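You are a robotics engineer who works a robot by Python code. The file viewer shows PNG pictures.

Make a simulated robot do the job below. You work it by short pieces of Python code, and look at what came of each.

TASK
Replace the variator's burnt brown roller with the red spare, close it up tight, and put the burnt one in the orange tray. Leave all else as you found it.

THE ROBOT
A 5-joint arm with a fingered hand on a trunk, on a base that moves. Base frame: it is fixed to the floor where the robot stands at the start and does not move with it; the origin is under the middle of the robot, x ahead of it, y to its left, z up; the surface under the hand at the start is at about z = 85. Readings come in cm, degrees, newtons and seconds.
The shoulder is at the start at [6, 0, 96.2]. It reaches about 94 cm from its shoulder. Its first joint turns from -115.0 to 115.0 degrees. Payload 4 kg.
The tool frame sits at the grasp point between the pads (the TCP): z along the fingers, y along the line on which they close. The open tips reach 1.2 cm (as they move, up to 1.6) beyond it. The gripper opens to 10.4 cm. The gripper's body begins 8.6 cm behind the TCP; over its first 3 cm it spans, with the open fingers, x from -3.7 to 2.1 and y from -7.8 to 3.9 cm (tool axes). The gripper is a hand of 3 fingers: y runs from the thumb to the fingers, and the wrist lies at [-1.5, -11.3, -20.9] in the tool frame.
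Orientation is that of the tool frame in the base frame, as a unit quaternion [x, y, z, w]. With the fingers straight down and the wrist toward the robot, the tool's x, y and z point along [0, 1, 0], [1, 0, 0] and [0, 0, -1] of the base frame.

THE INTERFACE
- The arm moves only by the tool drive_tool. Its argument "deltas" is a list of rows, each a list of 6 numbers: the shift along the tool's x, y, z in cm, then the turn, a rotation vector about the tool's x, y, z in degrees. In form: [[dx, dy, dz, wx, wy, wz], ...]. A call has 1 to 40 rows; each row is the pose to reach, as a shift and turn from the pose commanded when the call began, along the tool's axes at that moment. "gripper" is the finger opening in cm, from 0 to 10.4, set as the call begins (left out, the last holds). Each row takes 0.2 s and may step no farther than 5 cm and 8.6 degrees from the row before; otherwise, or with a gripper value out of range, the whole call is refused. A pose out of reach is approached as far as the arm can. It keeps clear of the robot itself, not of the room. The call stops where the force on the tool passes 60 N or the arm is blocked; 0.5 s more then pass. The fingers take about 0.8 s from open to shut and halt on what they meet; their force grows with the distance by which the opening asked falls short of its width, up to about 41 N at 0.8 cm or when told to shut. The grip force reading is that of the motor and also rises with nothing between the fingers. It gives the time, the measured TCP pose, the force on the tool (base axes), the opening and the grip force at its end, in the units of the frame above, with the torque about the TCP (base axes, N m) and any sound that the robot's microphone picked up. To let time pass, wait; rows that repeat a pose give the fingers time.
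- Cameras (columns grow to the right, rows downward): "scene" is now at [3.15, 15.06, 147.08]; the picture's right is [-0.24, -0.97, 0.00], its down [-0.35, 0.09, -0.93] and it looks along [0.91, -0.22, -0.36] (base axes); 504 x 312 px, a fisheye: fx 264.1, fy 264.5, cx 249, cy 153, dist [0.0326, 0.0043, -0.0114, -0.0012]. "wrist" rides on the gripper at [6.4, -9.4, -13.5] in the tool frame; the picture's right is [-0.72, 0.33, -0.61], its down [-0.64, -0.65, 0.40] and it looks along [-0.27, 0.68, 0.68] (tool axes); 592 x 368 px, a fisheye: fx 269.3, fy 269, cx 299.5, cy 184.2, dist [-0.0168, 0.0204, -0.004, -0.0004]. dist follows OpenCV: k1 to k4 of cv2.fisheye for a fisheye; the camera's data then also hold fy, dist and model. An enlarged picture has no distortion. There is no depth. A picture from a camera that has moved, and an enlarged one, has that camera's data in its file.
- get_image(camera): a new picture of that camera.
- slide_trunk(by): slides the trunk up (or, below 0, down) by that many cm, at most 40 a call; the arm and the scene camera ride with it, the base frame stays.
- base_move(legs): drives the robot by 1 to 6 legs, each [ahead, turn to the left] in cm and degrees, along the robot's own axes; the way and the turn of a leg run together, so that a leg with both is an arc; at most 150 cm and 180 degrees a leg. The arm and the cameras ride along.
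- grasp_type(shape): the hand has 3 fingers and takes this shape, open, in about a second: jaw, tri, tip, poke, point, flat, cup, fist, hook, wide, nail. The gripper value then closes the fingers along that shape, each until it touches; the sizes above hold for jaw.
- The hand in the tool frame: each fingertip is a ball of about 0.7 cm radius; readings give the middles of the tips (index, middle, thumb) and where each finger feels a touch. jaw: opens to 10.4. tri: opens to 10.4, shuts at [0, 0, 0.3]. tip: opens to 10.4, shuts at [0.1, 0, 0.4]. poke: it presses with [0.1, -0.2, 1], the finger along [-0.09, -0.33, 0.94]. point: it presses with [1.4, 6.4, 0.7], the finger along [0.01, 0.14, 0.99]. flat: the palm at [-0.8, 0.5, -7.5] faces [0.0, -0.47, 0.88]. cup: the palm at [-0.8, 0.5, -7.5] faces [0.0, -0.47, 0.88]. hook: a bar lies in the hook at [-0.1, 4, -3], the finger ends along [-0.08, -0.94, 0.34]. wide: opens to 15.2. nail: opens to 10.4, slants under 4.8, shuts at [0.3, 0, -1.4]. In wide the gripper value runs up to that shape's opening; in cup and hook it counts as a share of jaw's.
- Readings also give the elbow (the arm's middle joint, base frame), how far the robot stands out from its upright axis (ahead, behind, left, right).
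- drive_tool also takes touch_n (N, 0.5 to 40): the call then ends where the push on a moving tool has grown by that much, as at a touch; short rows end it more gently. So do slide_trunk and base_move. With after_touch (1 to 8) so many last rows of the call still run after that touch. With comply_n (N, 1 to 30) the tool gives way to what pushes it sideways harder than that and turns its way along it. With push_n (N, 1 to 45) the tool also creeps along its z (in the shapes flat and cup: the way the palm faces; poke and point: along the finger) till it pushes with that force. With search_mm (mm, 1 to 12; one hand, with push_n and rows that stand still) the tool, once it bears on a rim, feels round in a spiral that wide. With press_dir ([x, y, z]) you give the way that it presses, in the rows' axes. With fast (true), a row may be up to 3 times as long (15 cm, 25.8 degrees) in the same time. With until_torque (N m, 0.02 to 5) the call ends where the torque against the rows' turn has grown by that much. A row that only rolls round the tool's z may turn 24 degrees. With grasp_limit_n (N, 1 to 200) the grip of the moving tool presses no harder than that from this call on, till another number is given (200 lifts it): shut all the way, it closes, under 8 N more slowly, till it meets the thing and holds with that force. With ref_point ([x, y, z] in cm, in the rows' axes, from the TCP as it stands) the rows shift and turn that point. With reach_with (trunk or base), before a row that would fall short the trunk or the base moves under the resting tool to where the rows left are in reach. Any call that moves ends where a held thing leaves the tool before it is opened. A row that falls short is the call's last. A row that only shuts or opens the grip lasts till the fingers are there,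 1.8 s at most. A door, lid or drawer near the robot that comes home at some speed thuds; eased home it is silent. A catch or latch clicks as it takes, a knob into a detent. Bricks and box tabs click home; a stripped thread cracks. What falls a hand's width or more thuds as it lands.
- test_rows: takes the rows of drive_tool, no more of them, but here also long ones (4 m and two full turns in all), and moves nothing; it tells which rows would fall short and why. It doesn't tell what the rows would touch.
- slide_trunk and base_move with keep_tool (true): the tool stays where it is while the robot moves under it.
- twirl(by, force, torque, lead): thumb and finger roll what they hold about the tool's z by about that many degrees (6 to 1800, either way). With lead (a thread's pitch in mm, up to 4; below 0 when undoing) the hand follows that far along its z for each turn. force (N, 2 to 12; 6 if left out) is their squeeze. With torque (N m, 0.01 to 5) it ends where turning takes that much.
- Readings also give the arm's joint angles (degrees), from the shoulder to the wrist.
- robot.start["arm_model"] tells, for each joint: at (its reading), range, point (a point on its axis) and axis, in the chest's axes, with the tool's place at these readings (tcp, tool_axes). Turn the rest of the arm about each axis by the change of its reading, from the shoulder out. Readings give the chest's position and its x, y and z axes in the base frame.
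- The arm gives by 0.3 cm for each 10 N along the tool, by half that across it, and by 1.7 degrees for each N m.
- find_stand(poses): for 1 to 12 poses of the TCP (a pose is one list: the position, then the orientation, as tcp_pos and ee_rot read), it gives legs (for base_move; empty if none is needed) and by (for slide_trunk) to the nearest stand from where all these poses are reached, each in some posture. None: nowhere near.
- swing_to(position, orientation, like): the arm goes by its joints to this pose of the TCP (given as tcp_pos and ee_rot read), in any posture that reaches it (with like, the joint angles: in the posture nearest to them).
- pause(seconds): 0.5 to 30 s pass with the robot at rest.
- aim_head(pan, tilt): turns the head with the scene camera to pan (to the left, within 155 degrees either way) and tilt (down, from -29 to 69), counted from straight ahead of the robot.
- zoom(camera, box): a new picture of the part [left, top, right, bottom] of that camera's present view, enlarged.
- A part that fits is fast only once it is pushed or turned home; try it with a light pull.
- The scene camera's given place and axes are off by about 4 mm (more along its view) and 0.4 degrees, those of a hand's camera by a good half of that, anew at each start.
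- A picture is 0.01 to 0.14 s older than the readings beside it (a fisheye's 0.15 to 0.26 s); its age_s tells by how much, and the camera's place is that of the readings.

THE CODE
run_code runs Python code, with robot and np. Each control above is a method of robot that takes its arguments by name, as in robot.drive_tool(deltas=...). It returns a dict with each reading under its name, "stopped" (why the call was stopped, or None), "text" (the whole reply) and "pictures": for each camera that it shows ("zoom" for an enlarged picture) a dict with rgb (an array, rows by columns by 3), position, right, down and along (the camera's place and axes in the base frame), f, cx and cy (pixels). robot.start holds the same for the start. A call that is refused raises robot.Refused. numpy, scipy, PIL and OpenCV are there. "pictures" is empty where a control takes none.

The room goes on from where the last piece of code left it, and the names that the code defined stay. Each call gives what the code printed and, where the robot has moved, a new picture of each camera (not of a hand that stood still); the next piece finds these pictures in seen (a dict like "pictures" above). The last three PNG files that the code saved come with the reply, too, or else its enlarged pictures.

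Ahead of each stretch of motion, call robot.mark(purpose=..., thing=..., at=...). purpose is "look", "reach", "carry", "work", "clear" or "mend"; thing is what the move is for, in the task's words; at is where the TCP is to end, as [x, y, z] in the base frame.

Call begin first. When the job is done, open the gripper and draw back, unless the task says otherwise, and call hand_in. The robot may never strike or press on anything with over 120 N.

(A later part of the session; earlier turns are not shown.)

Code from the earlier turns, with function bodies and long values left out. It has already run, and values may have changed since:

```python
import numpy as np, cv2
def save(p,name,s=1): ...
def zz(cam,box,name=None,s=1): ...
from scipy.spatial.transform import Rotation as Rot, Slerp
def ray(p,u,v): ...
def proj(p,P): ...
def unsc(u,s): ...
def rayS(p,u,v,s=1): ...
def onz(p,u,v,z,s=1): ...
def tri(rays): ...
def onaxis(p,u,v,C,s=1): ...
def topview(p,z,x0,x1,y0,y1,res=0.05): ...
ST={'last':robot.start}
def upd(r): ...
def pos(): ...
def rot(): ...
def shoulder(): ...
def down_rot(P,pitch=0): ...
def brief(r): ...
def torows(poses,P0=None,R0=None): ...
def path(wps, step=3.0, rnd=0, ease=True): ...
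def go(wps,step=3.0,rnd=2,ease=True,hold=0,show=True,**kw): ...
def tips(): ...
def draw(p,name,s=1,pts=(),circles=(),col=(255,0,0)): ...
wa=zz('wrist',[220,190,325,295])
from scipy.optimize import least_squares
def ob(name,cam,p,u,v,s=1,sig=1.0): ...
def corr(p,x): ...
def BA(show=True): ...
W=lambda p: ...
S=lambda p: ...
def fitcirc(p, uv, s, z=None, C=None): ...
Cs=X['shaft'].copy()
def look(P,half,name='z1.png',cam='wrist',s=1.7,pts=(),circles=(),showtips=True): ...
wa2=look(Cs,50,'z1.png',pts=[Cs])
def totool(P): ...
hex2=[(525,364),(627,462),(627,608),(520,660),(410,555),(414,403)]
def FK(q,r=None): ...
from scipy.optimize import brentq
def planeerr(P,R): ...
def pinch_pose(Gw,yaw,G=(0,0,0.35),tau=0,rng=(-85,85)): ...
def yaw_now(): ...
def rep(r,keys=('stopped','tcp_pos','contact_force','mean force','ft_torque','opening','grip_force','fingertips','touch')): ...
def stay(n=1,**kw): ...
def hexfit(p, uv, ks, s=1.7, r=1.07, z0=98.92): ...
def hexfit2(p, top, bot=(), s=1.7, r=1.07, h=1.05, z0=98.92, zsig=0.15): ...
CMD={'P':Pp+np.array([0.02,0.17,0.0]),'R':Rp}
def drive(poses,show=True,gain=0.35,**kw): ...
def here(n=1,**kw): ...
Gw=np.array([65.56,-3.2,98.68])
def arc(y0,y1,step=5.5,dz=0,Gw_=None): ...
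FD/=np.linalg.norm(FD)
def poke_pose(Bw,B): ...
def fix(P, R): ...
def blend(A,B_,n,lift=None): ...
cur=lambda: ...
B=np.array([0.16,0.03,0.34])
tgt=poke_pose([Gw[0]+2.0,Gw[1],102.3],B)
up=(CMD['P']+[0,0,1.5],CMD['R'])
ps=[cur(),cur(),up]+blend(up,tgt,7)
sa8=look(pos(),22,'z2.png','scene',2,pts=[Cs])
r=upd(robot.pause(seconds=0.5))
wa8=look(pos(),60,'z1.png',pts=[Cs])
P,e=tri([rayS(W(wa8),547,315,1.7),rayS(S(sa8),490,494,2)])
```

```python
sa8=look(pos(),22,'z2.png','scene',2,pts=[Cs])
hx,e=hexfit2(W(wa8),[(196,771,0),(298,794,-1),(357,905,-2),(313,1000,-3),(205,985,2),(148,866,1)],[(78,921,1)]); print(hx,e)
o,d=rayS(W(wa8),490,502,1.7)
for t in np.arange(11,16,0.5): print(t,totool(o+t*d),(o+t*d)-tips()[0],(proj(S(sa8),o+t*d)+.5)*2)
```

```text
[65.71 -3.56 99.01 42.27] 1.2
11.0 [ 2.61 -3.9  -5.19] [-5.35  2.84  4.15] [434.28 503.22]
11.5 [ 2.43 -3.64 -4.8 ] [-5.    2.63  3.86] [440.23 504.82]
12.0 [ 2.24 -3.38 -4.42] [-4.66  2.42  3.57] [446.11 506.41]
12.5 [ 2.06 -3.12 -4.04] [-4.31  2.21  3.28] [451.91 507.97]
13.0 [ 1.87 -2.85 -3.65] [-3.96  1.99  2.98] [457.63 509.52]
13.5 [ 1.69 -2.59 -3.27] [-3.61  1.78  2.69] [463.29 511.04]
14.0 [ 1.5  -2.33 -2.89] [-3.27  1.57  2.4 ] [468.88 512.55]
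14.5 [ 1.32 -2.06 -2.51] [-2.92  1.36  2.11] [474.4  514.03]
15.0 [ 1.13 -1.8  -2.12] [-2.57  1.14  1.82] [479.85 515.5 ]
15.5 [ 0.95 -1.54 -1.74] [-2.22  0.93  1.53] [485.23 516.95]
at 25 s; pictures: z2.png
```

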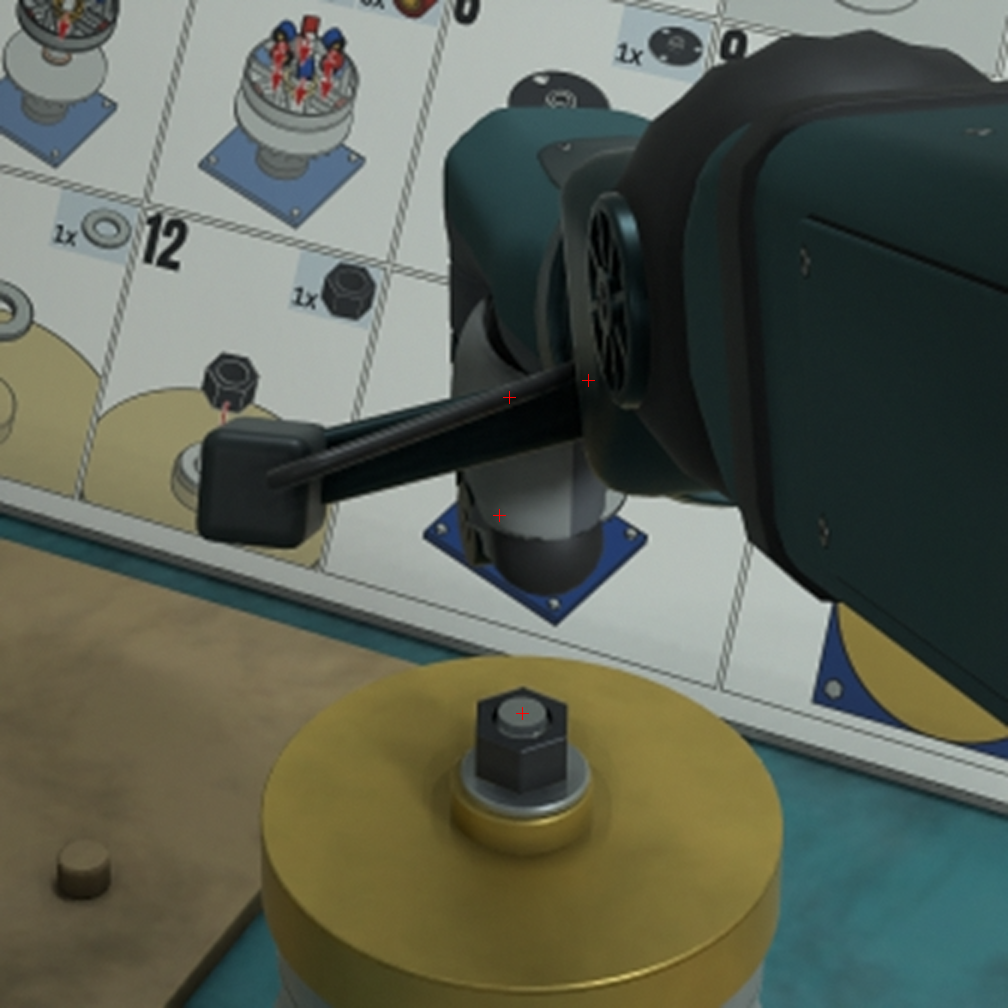

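```python
B=np.array([0.2,0.18,0.42]); NC=np.array([65.63,-3.35])
def orb(th,rad,z): 
    t=np.radians(th); return poke_pose([NC[0]+rad*np.cos(t),NC[1]+rad*np.sin(t),z],B)
ps=[orb(0,2.1,z) for z in (101.6,100.4,99.3,98.75)]+[orb(10,1.85,98.62)]
r=drive(ps,touch_n=10)
robot.mark(purpose='work',thing='variator nut',at=[66.9,-3.3,98.9])
def tipinfo(r):
    t=tips()[0]; s='tip rel %s r=%.2f'%(t-np.r_[NC,0],np.linalg.norm(t[:2]-NC))
    if r.get('touch') and r['touch'][0] is not None: s+=' touch rel %s'%(pos()+rot().apply(r['touch'][0])-np.r_[NC,0])
    print('    ',s)
tipinfo(r)
if not r['stopped']:
    r=drive([orb(25,1.65,98.62),orb(45,1.52,98.62),orb(68,1.45,98.62),orb(90,1.45,98.62)],touch_n=20); tipinfo(r)
    for a0 in (90,180,270):
        if r['stopped']: break
        r=drive([orb(a0+22.5*i,1.45,98.62) for i in range(1,5)],touch_n=20,gain=0); tipinfo(r)
wa9=look(Cs,50,'z1.png',pts=[Cs])
```

```text
err [-0.03 -0.02 -0.03] [-0.05  0.15  0.17]
t 27.1 yaw -10.1 {'tcp_pos': [67.08, -3.23, 98.91], 'contact_force': [0.3, -0.3, -0.3], 'ft_torque': [-0.02, -0.01, -0.01], 'opening': 0.0, 'grip_force': 0.0, 'fingertips': [[0.2, 0.11, 0.29], [-0.86, -0.34, -4.69], [0.56, -0.22, -4.09]]} []
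     tip rel [ 1.68  0.31 98.69] r=1.71
   err [-0.04  0.05  0.  ] [-0.04 -0.37 -0.12]
t 28.4 yaw -8.9 {'tcp_pos': [65.25, -2.04, 98.94], 'contact_force': [1.8, 2.2, -0.3], 'ft_torque': [0.03, -0.01, 0.0], 'opening': 0.0, 'grip_force': 0.0, 'fingertips': [[0.27, -0.09, 0.31], [-0.86, -0.34, -4.69], [0.56, -0.22, -4.09]], 'touch': [[-0.25, 0.05, -0.16], None, None]} []
     tip rel [-0.33  1.6  98.64] r=1.63 touch rel [-0.42  1.05 99.09]
   err [-0.02 -0.07 -0.01] [-0.2  -0.03 -0.04]
t 29.8 yaw -10.5 {'tcp_pos': [63.82, -3.6, 98.93], 'contact_force': [-1.0, 1.0, 0.3], 'ft_torque': [-0.01, 0.02, 0.01], 'opening': 0.0, 'grip_force': 0.1, 'fingertips': [[0.31, -0.25, 0.17], [-0.86, -0.34, -4.69], [0.64, -0.36, -4.06]], 'touch': [[0.57, 0.61, 0.28], None, None]} []
     tip rel [-1.94  0.1  98.71] r=1.94 touch rel [-1.06  0.22 98.92]
   err [ 0.04 -0.08  0.11] [-0.02 -0.15 -0.05]
t 31.2 yaw -11.7 {'tcp_pos': [65.33, -5.05, 99.05], 'contact_force': [-1.4, -2.1, 0.6], 'ft_torque': [0.0, 0.02, -0.01], 'opening': 0.0, 'grip_force': 0.0, 'fingertips': [[0.19, 0.21, 0.25], [-0.86, -0.34, -4.69], [0.63, -0.37, -4.07]], 'touch': [[0.76, 0.4, -0.1], None, None]} []
     tip rel [ 0.01 -1.55 98.9 ] r=1.55 touch rel [ 0.17 -1.03 99.34]
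   err [-0.08  0.14 -0.02] [ 0.01 -0.17 -0.09]
t 32.6 yaw -10.1 {'tcp_pos': [66.66, -3.39, 98.92], 'contact_force': [1.0, -0.3, -0.1], 'ft_torque': [0.0, -0.03, 0.0], 'opening': 0.0, 'grip_force': 0.0, 'fingertips': [[0.19, 0.22, 0.4], [-0.86, -0.34, -4.69], [0.63, -0.37, -4.07]], 'touch': [[0.13, -0.35, 0.12], None, None]} []
     tip rel [ 1.4   0.12 98.63] r=1.40 touch rel [ 0.76  0.15 98.7 ]
at 33 s; pictures: scene, wrist, z1.png
```

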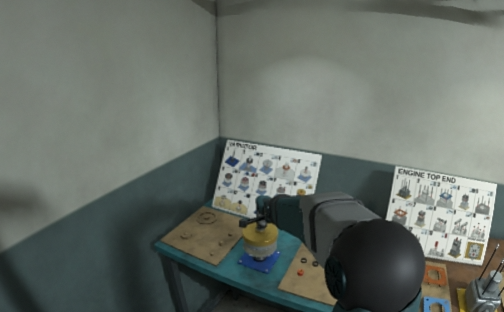

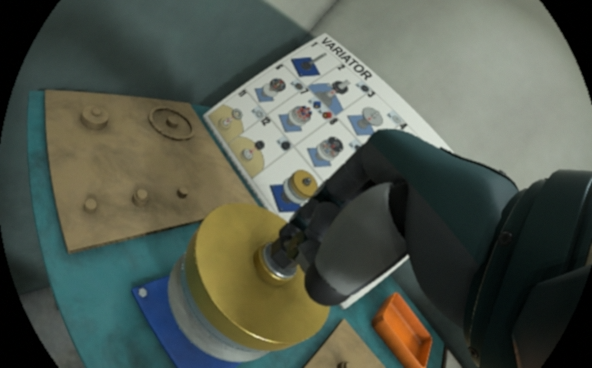

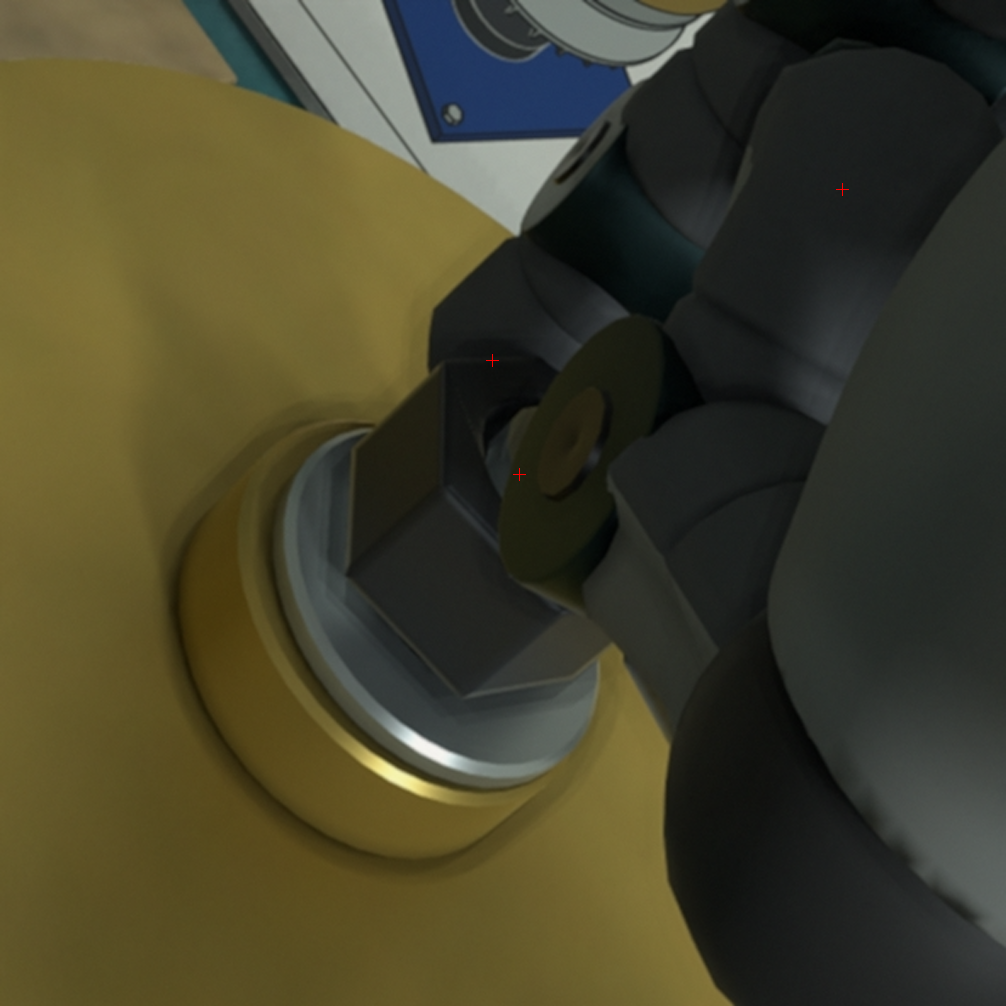

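```python
def nut_rise(p,boss,bot,s=1.7):
    c,e=fitcirc(p,boss,s,z=96.8)
    def f(x):
        Q=np.array([[c[0]+1.07*np.cos(np.radians(x[1]+60*k)),c[1]+1.07*np.sin(np.radians(x[1]+60*k)),x[0]] for u,v,k in bot])
        return ((proj(p,Q)+.5)*s-.5-np.array([t[:2] for t in bot])).ravel()
    o=min((least_squares(f,[98,a0]) for a0 in range(0,360,60)),key=lambda o:o.cost)
    return c,e,o.x[0].round(3),(o.x[1]%60).round(1),np.abs(o.fun).max().round(1)
print(nut_rise(W(wa),[(215,395),(150,475),(135,550),(160,635),(230,697),(300,710),(370,695)],[(257,437,0),(247,556,1),(333,636,2)]))
print(nut_rise(W(wa9),[(215,515),(180,600),(200,695),(260,785),(340,840),(410,858),(480,840)],[(353,448,0),(348,573,1),(465,696,2)]))
NC=np.array([65.55,-3.35])
r=drive([orb(30*i,1.42,98.7+0.2*i/24) for i in range(1,25)],gain=0); tipinfo(r)
wa10=look(Cs,50,'z1.png',pts=[Cs])
```

```text
(array([65.68, -3.25,  1.51]), np.float64(0.038), np.float64(97.808), np.float64(19.2), np.float64(3.1))
(array([65.62, -3.45,  1.48]), np.float64(0.02), np.float64(98.092), np.float64(1.3), np.float64(7.0))
   err [ 0.02 -0.07 -0.08] [ 0.18 -0.04  0.07]
t 37.8 yaw -10.3 {'tcp_pos': [66.65, -3.6, 99.14], 'contact_force': [0.6, -0.5, 0.6], 'ft_torque': [-0.02, 0.0, 0.02], 'opening': 0.0, 'grip_force': 0.0, 'fingertips': [[0.19, 0.22, 0.4], [-0.86, -0.34, -4.69], [0.63, -0.37, -4.07]], 'touch': [[0.3, -0.31, -0.14], None, None]} []
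     tip rel [ 1.47 -0.09 98.85] r=1.47 touch rel [ 0.81  0.09 99.2 ]
at 38 s; pictures: scene, wrist, z1.png
```

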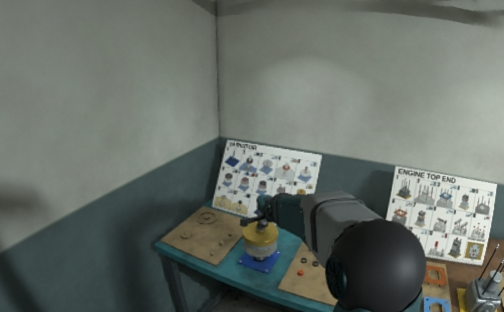

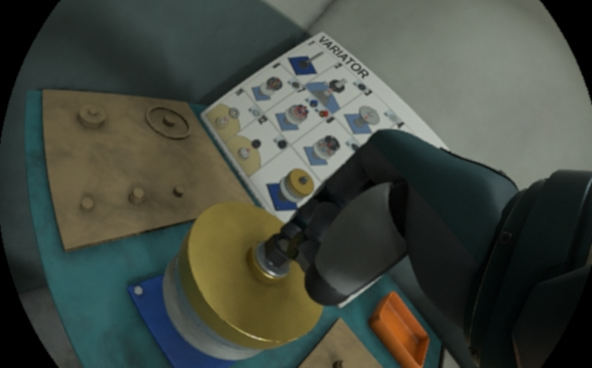

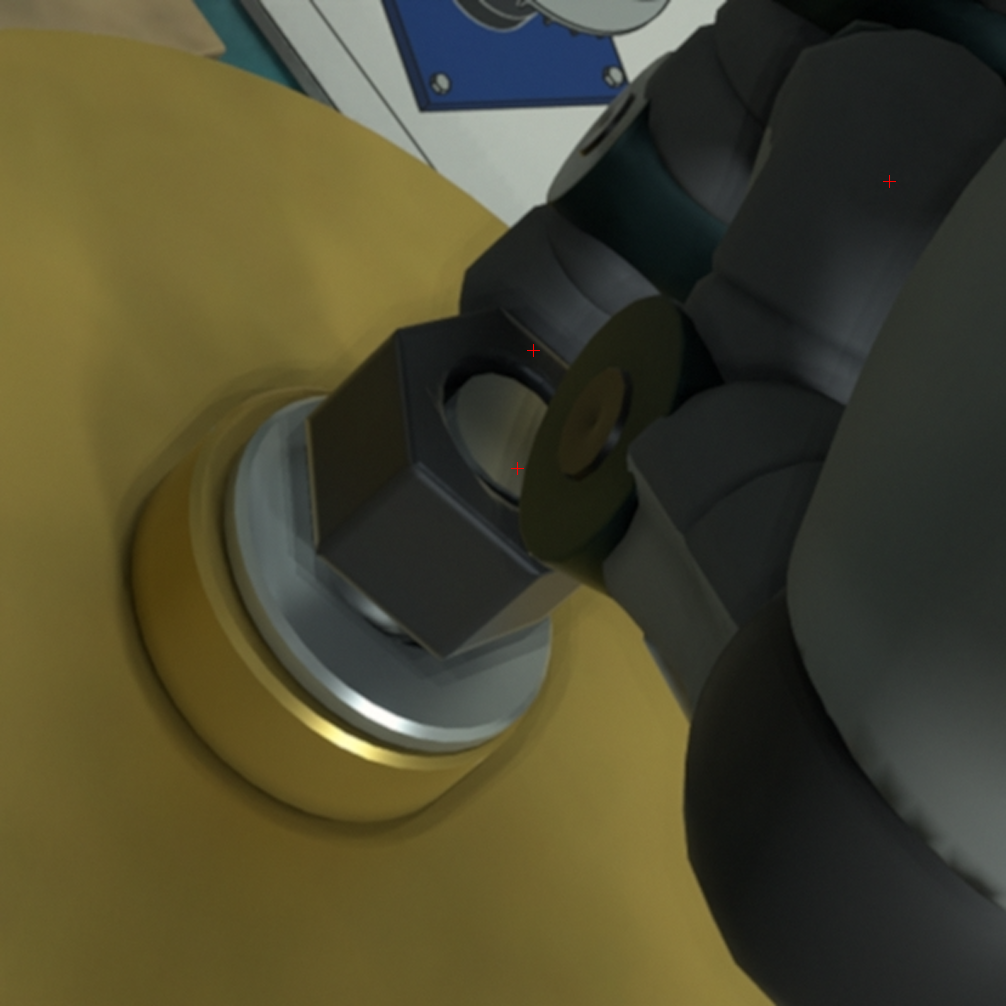

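```python
print(nut_rise(W(wa10),[(168,482),(133,565),(153,660),(213,750),(293,805),(363,822),(433,804)],[(309,419,0),(318,548,1),(443,657,2)]))
print(hexfit2(W(wa10),[(398,331,0),(414,463,1),(545,572,2),(502,308,-1)],[(309,419,0),(318,548,1),(443,657,2)],z0=99.3,zsig=1))
print(hexfit2(W(wa9),[(444,362,0),(444,488,1),(563,612,2)],[(353,448,0),(348,573,1),(465,696,2)],z0=99.1,zsig=1))
sa10=look(Cs,22,'z2.png','scene',2,pts=[Cs])
```

```text
(array([65.68, -3.06,  1.48]), np.float64(0.016), np.float64(98.197), np.float64(9.5), np.float64(4.1))
(array([65.55, -2.96, 99.4 , 70.92]), np.float64(1.4))
(array([65.39, -3.26, 99.39, 63.04]), np.float64(0.9))
at 38 s; pictures: z2.png
```

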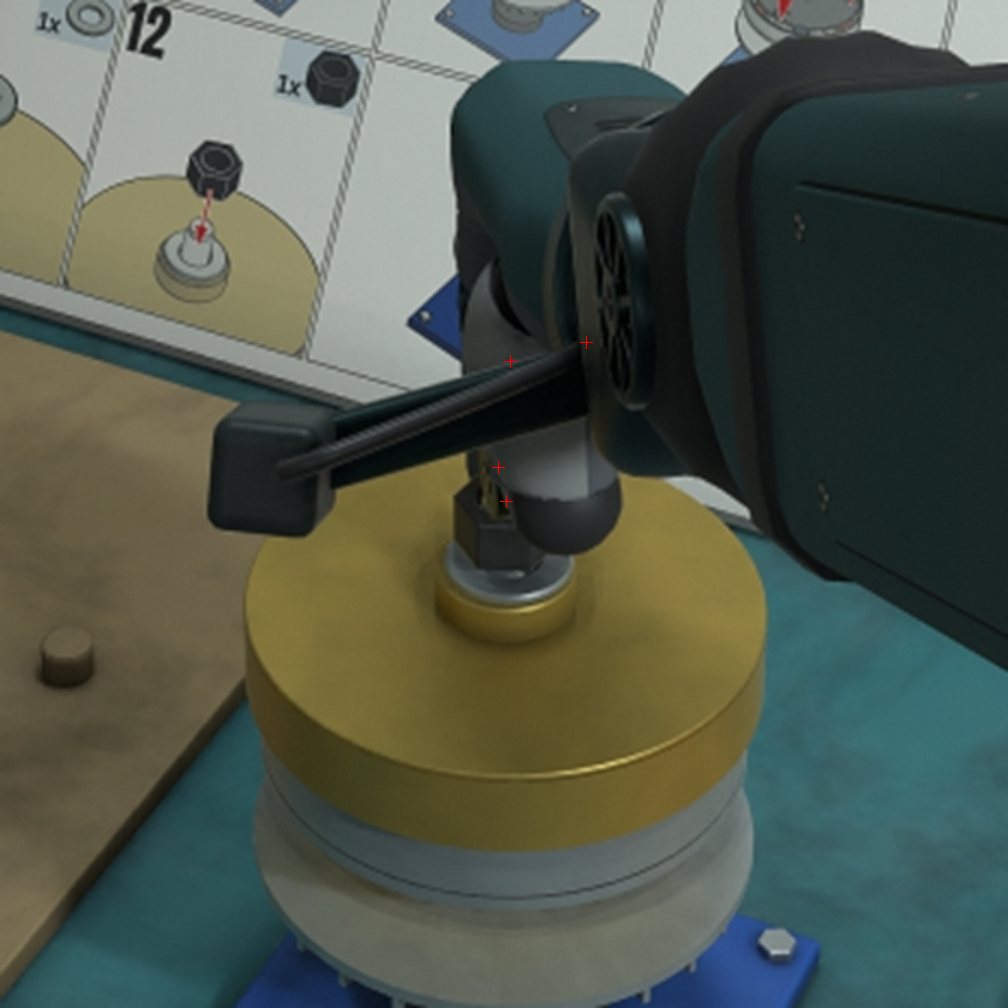

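```python
NC=np.array([65.55,-3.3])
r=drive([orb(24*i,1.36,98.92) for i in range(1,16)]+[orb(0,1.36,98.92)]*2,gain=0); tipinfo(r)
wa11=look(Cs,50,'z1.png',pts=[Cs])
sa11=look(Cs,22,'z2.png','scene',2,pts=[Cs])
```

```text
err [-0.06 -0.19  0.03] [ 0.02 -0.04  0.1 ]
t 41.6 yaw -10.3 {'tcp_pos': [66.51, -3.67, 99.27], 'contact_force': [1.0, -1.3, 0.3], 'mean force': [1.4, -1.55, 0.31], 'ft_torque': [0.02, 0.01, 0.0], 'opening': 0.0, 'grip_force': 0.2, 'fingertips': [[0.03, 0.41, 0.4], [-0.86, -0.34, -4.69], [0.63, -0.37, -4.07]], 'touch': [[0.36, 0.05, -0.1], None, None]} []
     tip rel [ 1.48 -0.4  99.03] r=1.53 touch rel [ 1.03 -0.03 99.41]
at 42 s; pictures: scene, wrist, z1.png, z2.png
```

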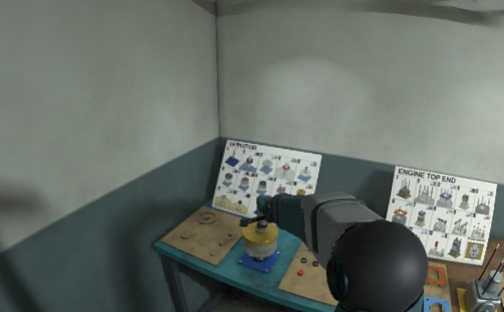

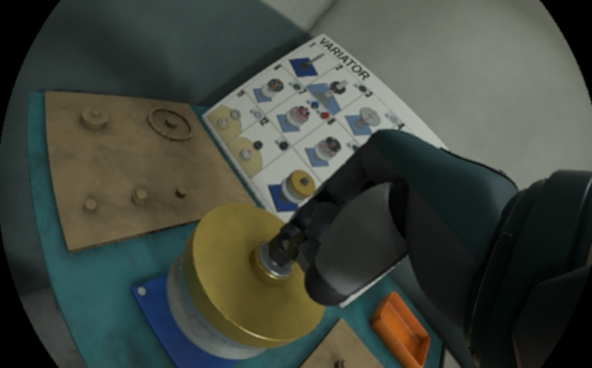

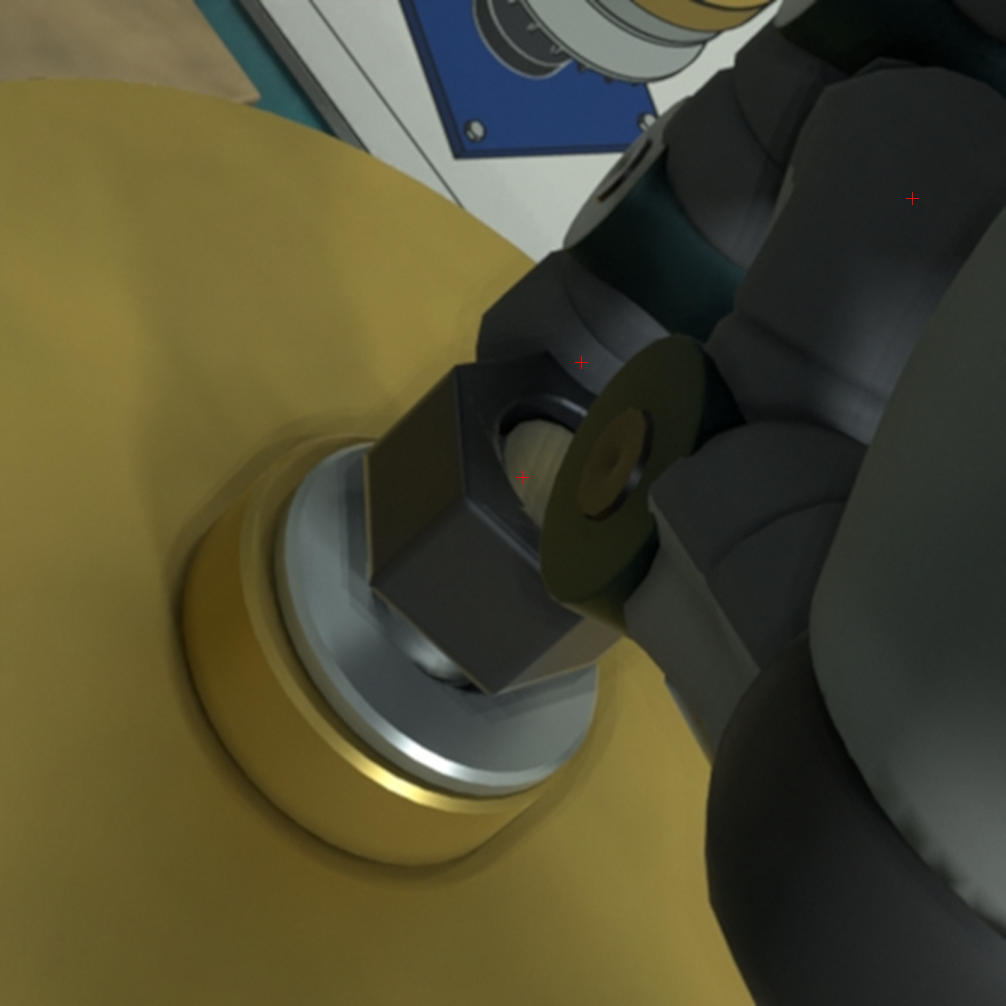

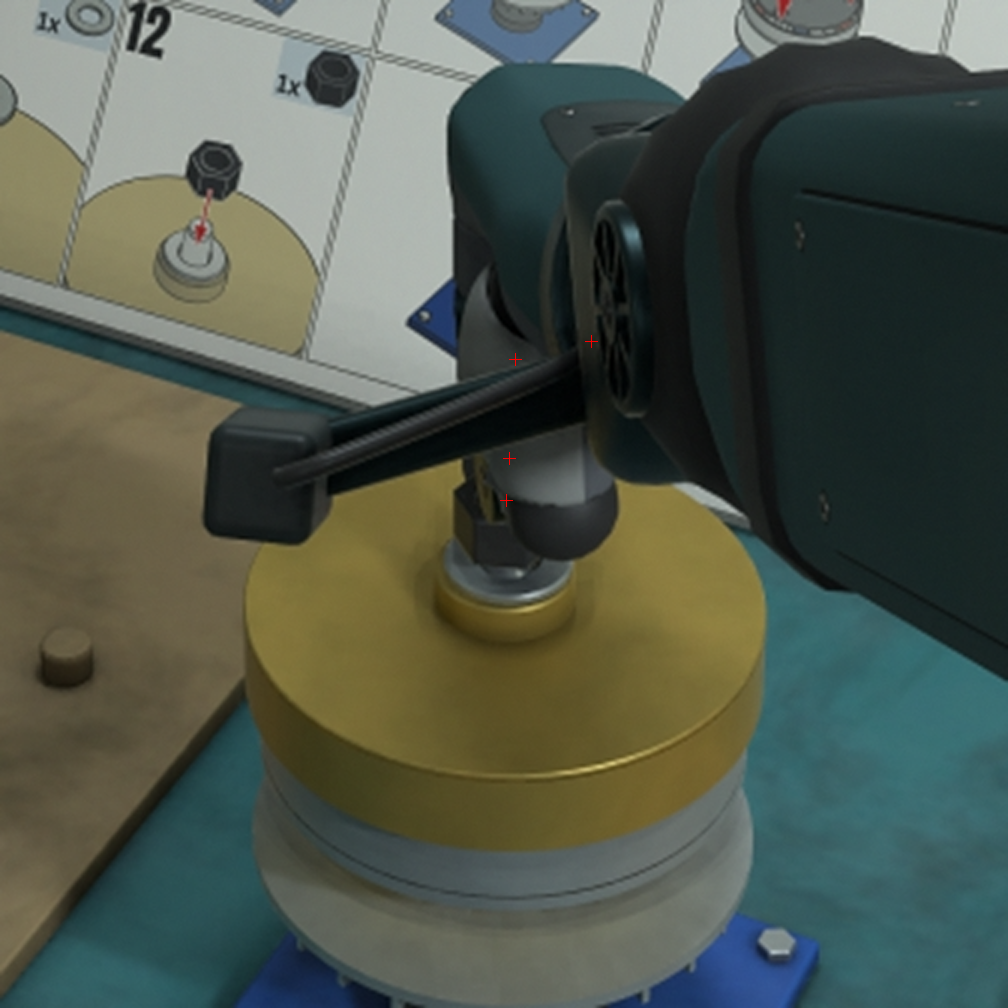

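```python
print(nut_rise(W(wa11),[(219,525),(183,610),(204,704),(264,794),(344,849),(414,866),(484,848)],[(365,455,0),(371,586,1),(494,694,2)]))
def rel_rise(p,boss,top,bot,s=1.7):
    c,e=fitcirc(p,boss,s,z=96.8)
    def f(x):
        Q=np.array([[c[0]+1.07*np.cos(np.radians(x[1]+60*k)),c[1]+1.07*np.sin(np.radians(x[1]+60*k)),x[0]+h] for pts_,h in ((bot,0),(top,1.08)) for u,v,k in pts_])
        return ((proj(p,Q)+.5)*s-.5-np.array([t[:2] for t in bot+top])).ravel()
    o=min((least_squares(f,[98,a0]) for a0 in range(0,360,60)),key=lambda o:o.cost)
    return c,o.x[0].round(3),(o.x[1]%60).round(1),np.abs(o.fun).max().round(1)
print(rel_rise(W(wa9),[(215,515),(180,600),(200,695),(260,785),(340,840),(410,858),(480,840)],[(444,362,0),(444,488,1),(563,612,2)],[(353,448,0),(348,573,1),(465,696,2)]))
print(rel_rise(W(wa10),[(168,482),(133,565),(153,660),(213,750),(293,805),(363,822),(433,804)],[(398,331,0),(414,463,1),(545,572,2)],[(309,419,0),(318,548,1),(443,657,2)]))
print(rel_rise(W(wa11),[(219,525),(183,610),(204,704),(264,794),(344,849),(414,866),(484,848)],[(456,367,0),(467,498,1),(547,350,-1)],[(365,455,0),(371,586,1),(494,694,2)]))
```

```text
(array([65.55, -3.44,  1.5 ]), np.float64(0.019), np.float64(98.257), np.float64(7.4), np.float64(5.0))
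(array([65.62, -3.45,  1.48]), np.float64(98.084), np.float64(1.4), np.float64(6.5))
(array([65.68, -3.06,  1.48]), np.float64(98.198), np.float64(10.2), np.float64(4.9))
(array([65.55, -3.44,  1.5 ]), np.float64(98.251), np.float64(8.3), np.float64(12.7))
at 42 s; pictures: none, as the robot has not moved
```

```python
r=drive([orb(15*i,1.42,98.92) for i in range(1,25)]+[orb(0,1.42,98.92)]*2,gain=0); tipinfo(r)
wa12=look(Cs,50,'z1.png',pts=[Cs])
```

```text
err [0.11 0.07 0.04] [-0.14 -0.03  0.11]
t 47.2 yaw -10.3 {'tcp_pos': [66.74, -3.41, 99.28], 'contact_force': [1.9, -1.1, 1.0], 'mean force': [2.07, -1.26, 0.27], 'ft_torque': [0.02, -0.03, 0.02], 'opening': 0.0, 'grip_force': 0.1, 'fingertips': [[0.23, 0.16, 0.4], [-0.86, -0.34, -4.69], [0.63, -0.37, -4.07]], 'touch': [[0.31, -0.2, -0.21], None, None]} []
     tip rel [ 1.51  0.1  98.98] r=1.51 touch rel [ 0.98  0.22 99.44]
at 47 s; pictures: scene, wrist, z1.png
```

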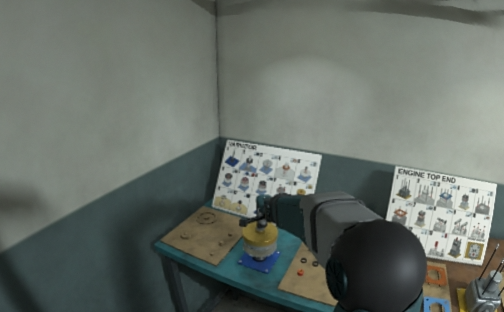

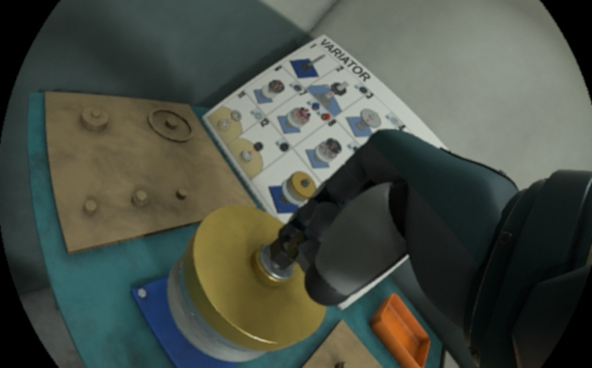

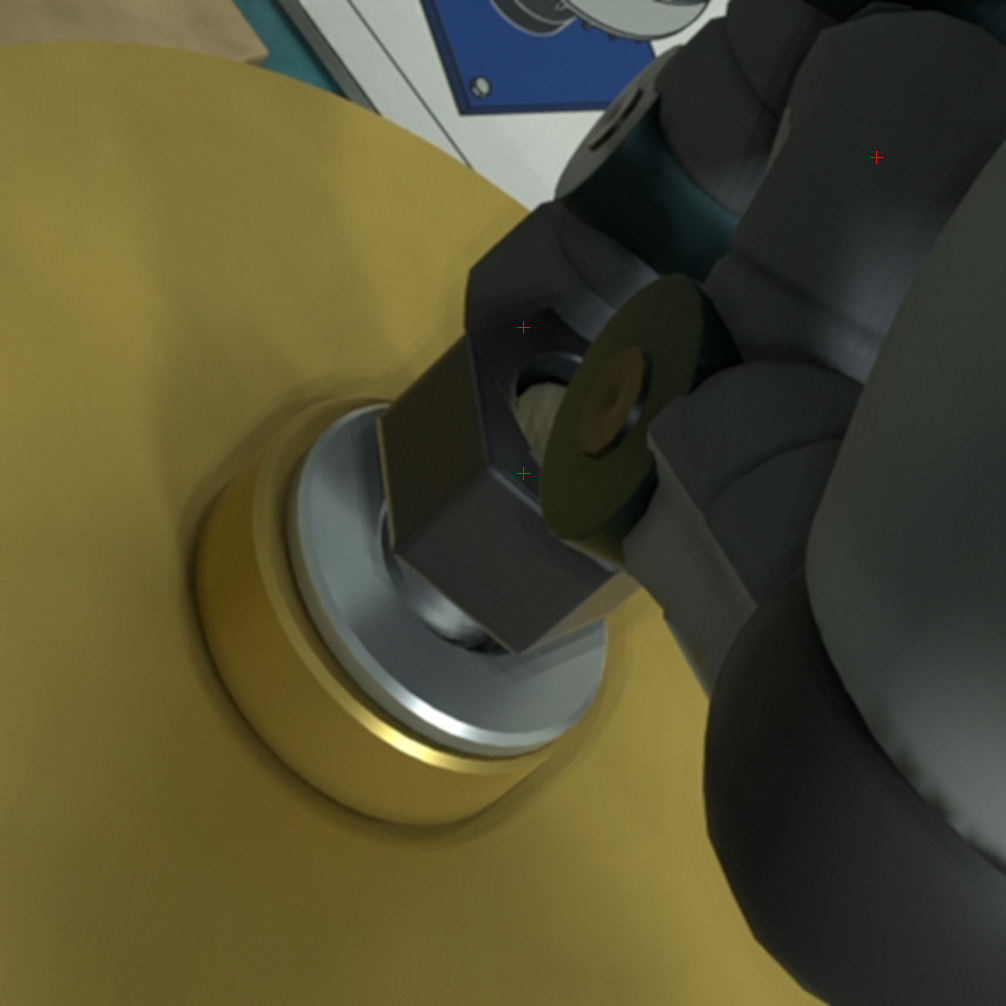

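```python
print(rel_rise(W(wa12),[(232,485),(196,570),(217,664),(277,754),(357,809),(427,826),(497,808)],[(467,333,0),(487,463,1)],[(378,418,0),(395,551,1),(519,654,2)]))
robot.mark(purpose='reach',thing='variator nut',at=[65.6,-3.25,99.2])
a1=orb(0,1.9,99.3); a2=orb(0,1.9,100.6)
Pt=np.array([65.66,-3.25,102.2])
ps=[a1,a2]+blend(a2,(Pt,down_rot(Pt)),5)
r=drive(ps)
r=upd(robot.grasp_type(shape='tip')); rep(r)
def vpose(P): P=np.array(P,float); return (P,down_rot(P))
r=drive([vpose([65.66,-3.25,z]) for z in (102.0,101.4,100.6,99.9,99.4,99.22,99.22,99.22)],gripper=3.2)
wa13=look(Cs,50,'z1.png',pts=[Cs])
```

```text
(array([65.87, -3.51,  1.52]), np.float64(98.309), np.float64(10.2), np.float64(7.4))
   err [-0.01 -0.04  0.1 ] [-0.33 -0.14 -0.16]
t 48.9 yaw -4.3 {'tcp_pos': [65.65, -3.29, 102.3], 'contact_force': [0.3, -1.5, -0.5], 'ft_torque': [-0.01, 0.01, 0.02], 'opening': 0.0, 'grip_force': 0.1, 'fingertips': [[0.14, -0.06, 0.29], [-0.86, -0.34, -4.69], [0.63, -0.37, -4.07]]} []
t 49.8 yaw -4.4 {'tcp_pos': [65.64, -3.28, 102.3], 'contact_force': [0.2, -0.7, 0.1], 'ft_torque': [0.02, 0.0, 0.01], 'opening': 9.63, 'grip_force': 0.0, 'fingertips': [[0.03, 5.49, 0.27], [-0.86, -0.34, -4.69], [0.02, -5.7, 0.25]]} []
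   err [-0.01 -0.01 -0.19] [ 0.    0.   -0.09]
t 51.5 yaw -4.4 {'tcp_pos': [65.65, -3.26, 99.03], 'contact_force': [0.5, 0.7, -0.9], 'mean force': [-0.29, -0.34, -0.13], 'ft_torque': [-0.04, 0.01, 0.03], 'opening': 3.21, 'grip_force': 0.1, 'fingertips': [[-0.01, 2.15, 0.36], [-0.92, -0.39, -4.8], [0.04, -2.39, 0.25]]} []
at 52 s; pictures: scene, wrist, z1.png
```

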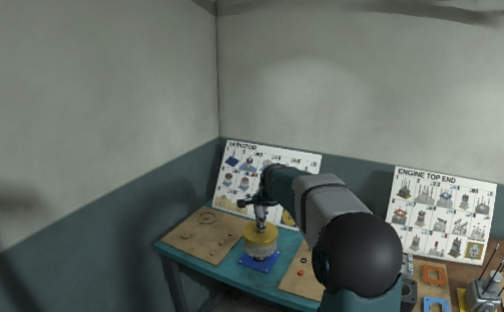

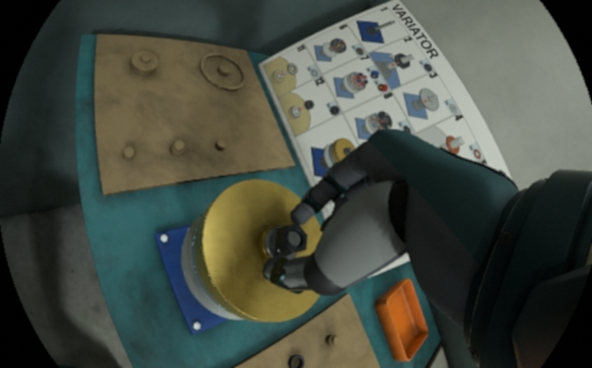

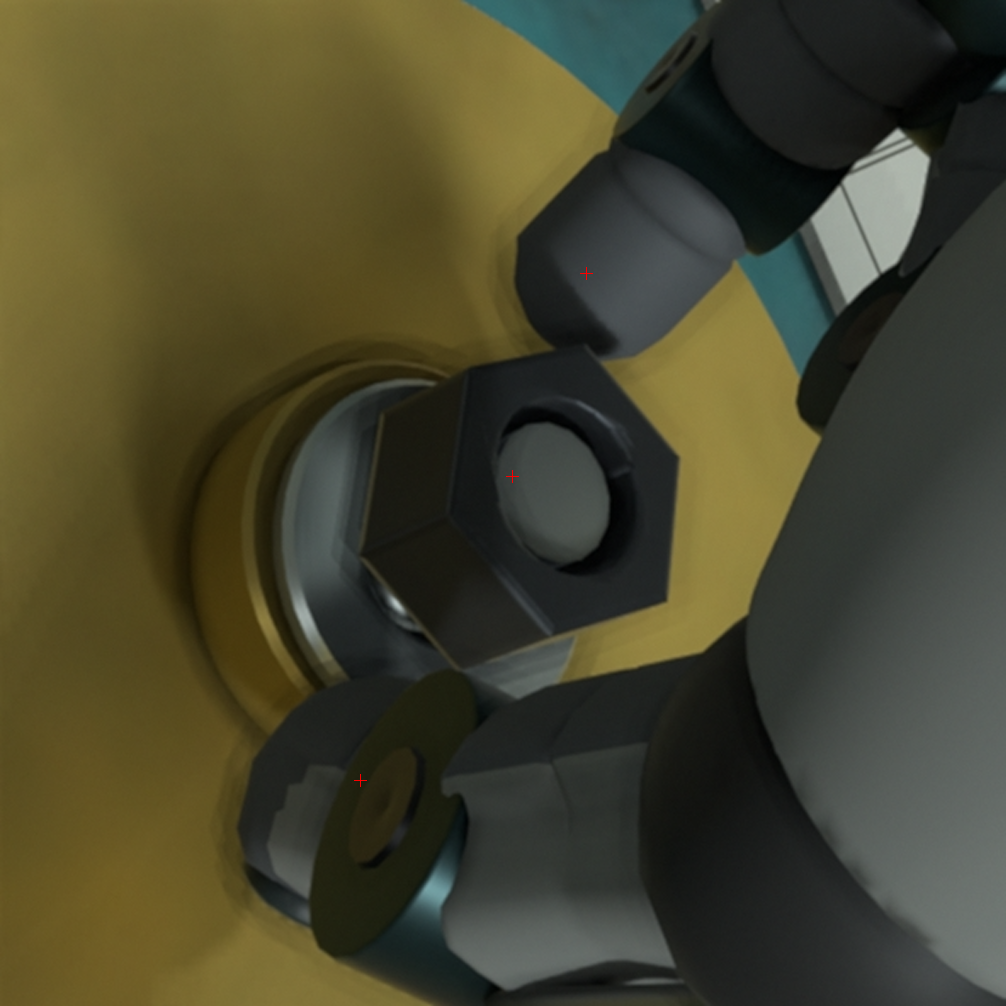

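```python
hx,e=hexfit2(W(wa13),[(588,346,0),(679,458,-1),(666,600,-2),(548,637,-3),(449,515,2),(467,371,1)],[(381,412,1),(360,556,2),(458,668,3)],z0=99.4,zsig=1); print(hx,e)
print('shaft top rel nut top', onaxis(W(wa13),551,493,hx,1.7)-hx[:3])
robot.mark(purpose='work',thing='variator nut',at=[65.65,-3.25,100.6])
r=here(2,gripper=0,grasp_limit_n=9)
P0=CMD['P'].copy()
r=drive([vpose(P0+[0,0,dz]) for dz in (0.06,0.12,0.2,0.3,0.3,0.3)],touch_n=4)
wa14=look(Cs,50,'z1.png',pts=[Cs])
```

```text
[65.48 -3.36 99.59 12.74] 1.4
shaft top rel nut top [ 0.    0.   -0.19]
   err [-0.02 -0.03 -0.13] [ 0.    0.   -0.06]
t 53.2 yaw -4.4 {'tcp_pos': [65.64, -3.28, 99.02], 'contact_force': [-0.4, 0.2, 0.4], 'mean force': [-0.45, 0.13, 0.15], 'ft_torque': [-0.04, -0.02, -0.03], 'opening': 1.58, 'grip_force': 8.7, 'fingertips': [[0.13, 1.29, 0.33], [-0.9, -0.42, -5.36], [-0.01, -1.52, 0.33]], 'touch': [[0.13, 0.82, 0.48], None, [-0.06, -1.14, 0.3]]} []
t 54.8 yaw -4.5 {'stopped': "stopped in row 6: the force on the tool changed by as much as was asked; the commanded pose now lies on the row's line, as far along as the tool got", 'tcp_pos': [65.66, -3.3, 99.06], 'contact_force': [-1.5, 0.3, -0.1], 'mean force': [-1.52, 0.64, 0.01], 'ft_torque': [-0.01, -0.03, -0.02], 'opening': 1.53, 'grip_force': 9.3, 'fingertips': [[0.13, 1.29, 0.33], [-0.86, -0.22, -5.92], [-0.01, -1.52, 0.33]], 'touch': [[0.11, 0.97, 0.37], None, [-0.08, -1.12, 0.21]]} []
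at 55 s; pictures: scene, wrist, z1.png
```

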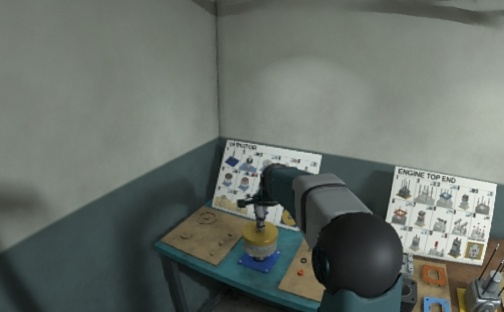

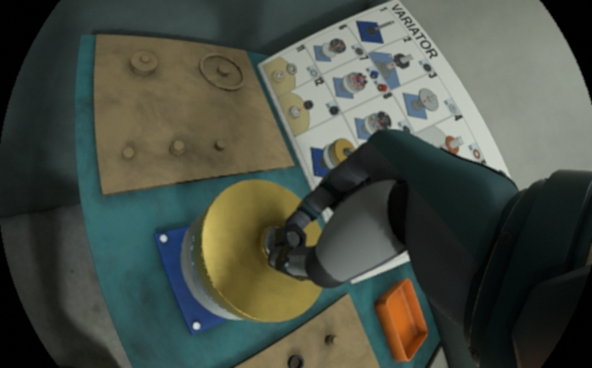

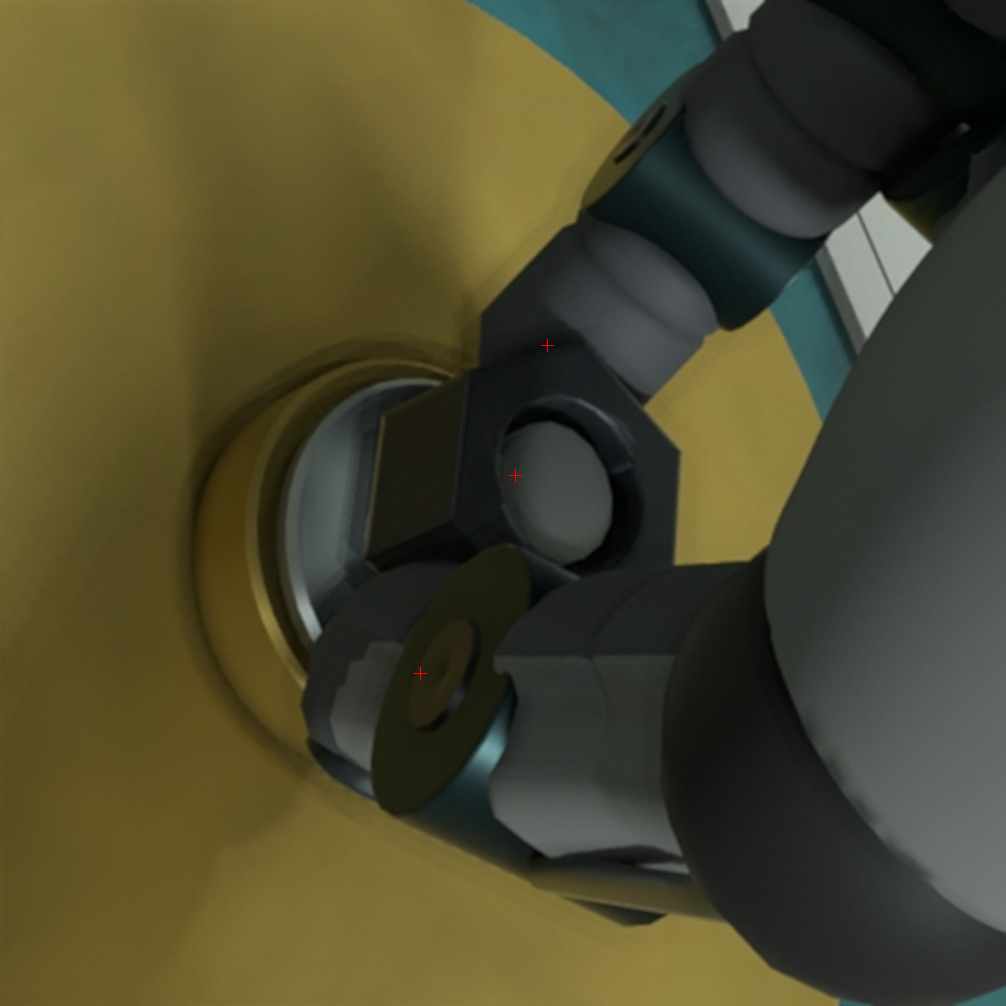

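```python
NC=np.array([65.55,-3.32]); az=np.radians(-4.4); U=np.array([np.cos(az),np.sin(az)]); V=np.array([-np.sin(az),np.cos(az)])
def rack(cycles,z0,z1,sgn=1,ri=1.28,rt=1.3,di=1.6,dt=1.72,tm=56):
    pts=[]
    def I(t): t=np.radians(t); return (ri*np.cos(t)-di,sgn*ri*np.sin(t))
    def T(t): t=np.radians(t); return (-rt*np.cos(t)+dt,-sgn*rt*np.sin(t))
    ang=np.linspace(-tm,tm,5)
    vm=ri*np.sin(np.radians(tm))+0.2
    pts+=[(0.05,-sgn*0.7),(-0.2,-sgn*vm)]
    for c in range(cycles):
        pts+=[I(t) for t in ang]+[(0.05,sgn*vm)]+[T(t) for t in ang]
        if c<cycles-1: pts+=[(0.05,-sgn*vm)]
    pts+=[(0.3,-sgn*vm),(0.06,-sgn*0.6),(0.06,0),(0.06,0),(0.06,0)]
    return [vpose([*(NC+u*U+v*V),z0+(z1-z0)*i/len(pts)]) for i,(u,v) in enumerate(pts)]
r=drive(rack(2,99.08,99.2),gripper=2.0,grasp_limit_n=200,gain=0)
wa15=look(Cs,45,'z1.png',pts=[Cs])
```

```text
err [-0.1  -0.08  0.31] [ 0.16 -0.17  0.08]
t 61.1 yaw -4.6 {'tcp_pos': [65.51, -3.4, 99.51], 'contact_force': [-0.4, -1.2, -0.4], 'ft_torque': [0.02, -0.01, -0.02], 'opening': 2.03, 'grip_force': 0.1, 'fingertips': [[-0.01, 1.68, 0.42], [-0.79, -0.37, -4.75], [-0.01, -1.89, 0.29]], 'touch': [None, None, [0.0, -1.14, 0.32]]} []
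at 61 s; pictures: scene, wrist, z1.png
```

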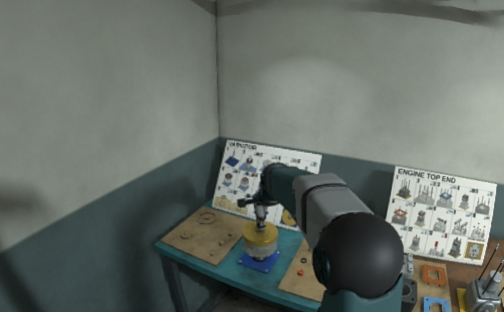

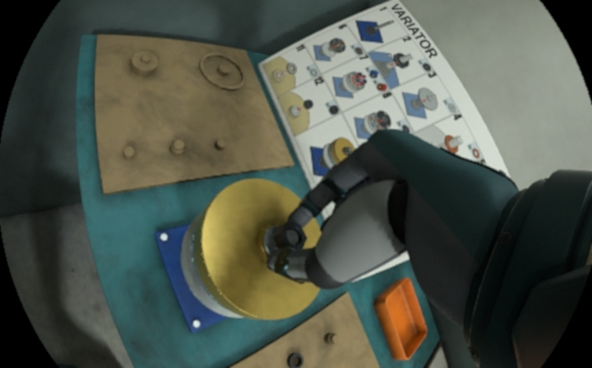

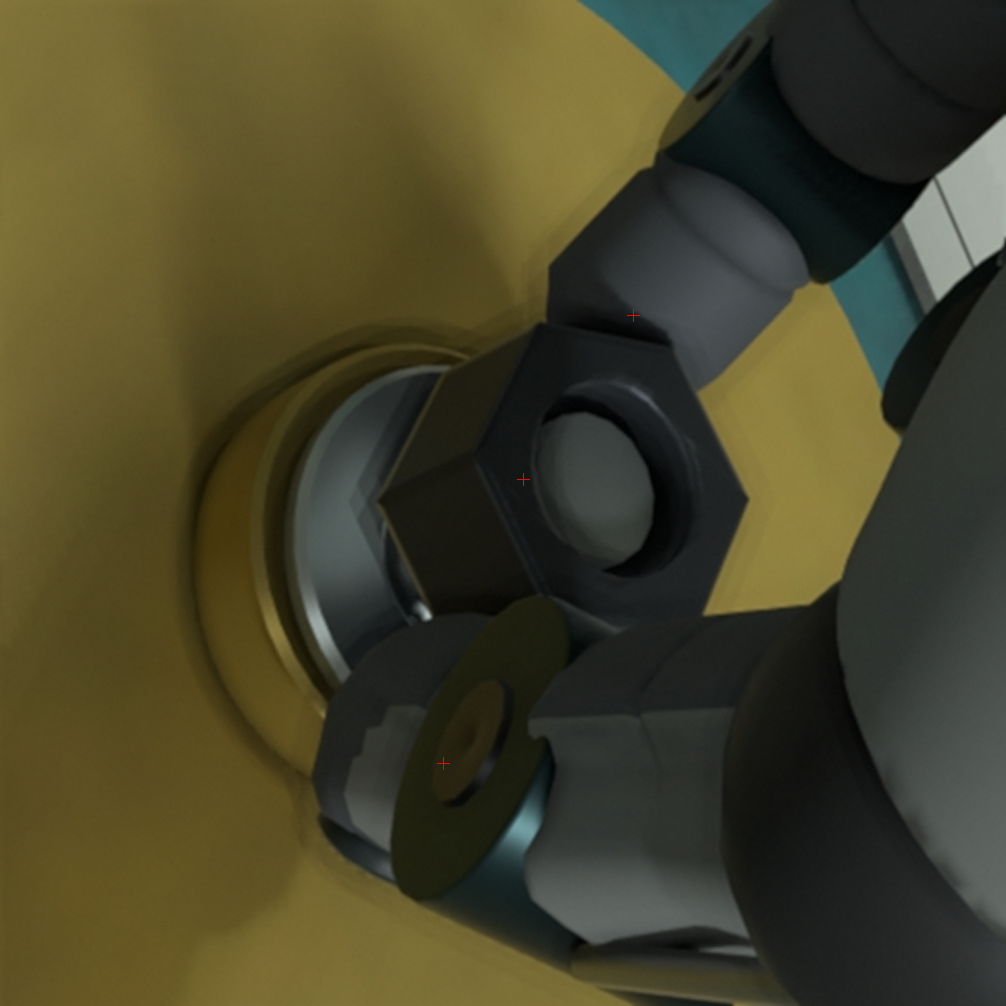

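```python
hx2,e=hexfit2(W(wa2),[(u,v,-k) for k,(u,v) in enumerate(hex2)],[(330,448,1),(322,596,2)])
print(fitcirc(W(wa2),[(530,430),(575,452),(596,510),(580,562),(540,579),(490,548),(470,490),(487,447)],1.7,C=hx2[:3]),hx2)
def depth(p,hx,pts,rs):
    f=lambda z: np.linalg.norm(np.array([onz(p,u,v,z[0],1.7) for u,v in pts])[:,:2]-hx[:2],axis=1)-rs
    o=least_squares(f,[hx[2]]); return (o.x[0]-hx[2]).round(3),np.abs(o.fun).max().round(3)
print(depth(W(wa2),hx2,[(530,430),(575,452),(596,510),(580,562)],0.47))
hx,e=hexfit2(W(wa13),[(588,346,0),(679,458,-1),(666,600,-2),(548,637,-3),(449,515,2),(467,371,1)],[(381,412,1),(360,556,2),(458,668,3)],z0=99.4,zsig=1)
print(depth(W(wa13),hx,[(545,421),(588,443),(610,497),(597,548)],0.47))
hx,e=hexfit2(W(wa15),[(542,322,0),(670,344,-1),(748,499,-2),(472,454,1)],[(378,500,1),(447,368,0)],z0=99.5,zsig=1); print(hx,e)
print(depth(W(wa15),hx,[(582,412),(628,436),(654,497),(640,550)],0.47))
```

```text
(array([99.2 ,  0.54]), np.float64(0.026)) [65.51 -3.35 99.05 19.37]
(np.float64(0.254), np.float64(0.032))
(np.float64(-0.11), np.float64(0.017))
[65.59 -3.45 99.76 54.81] 1.0
(np.float64(-0.215), np.float64(0.028))
at 61 s; pictures: none, as the robot has not moved
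```

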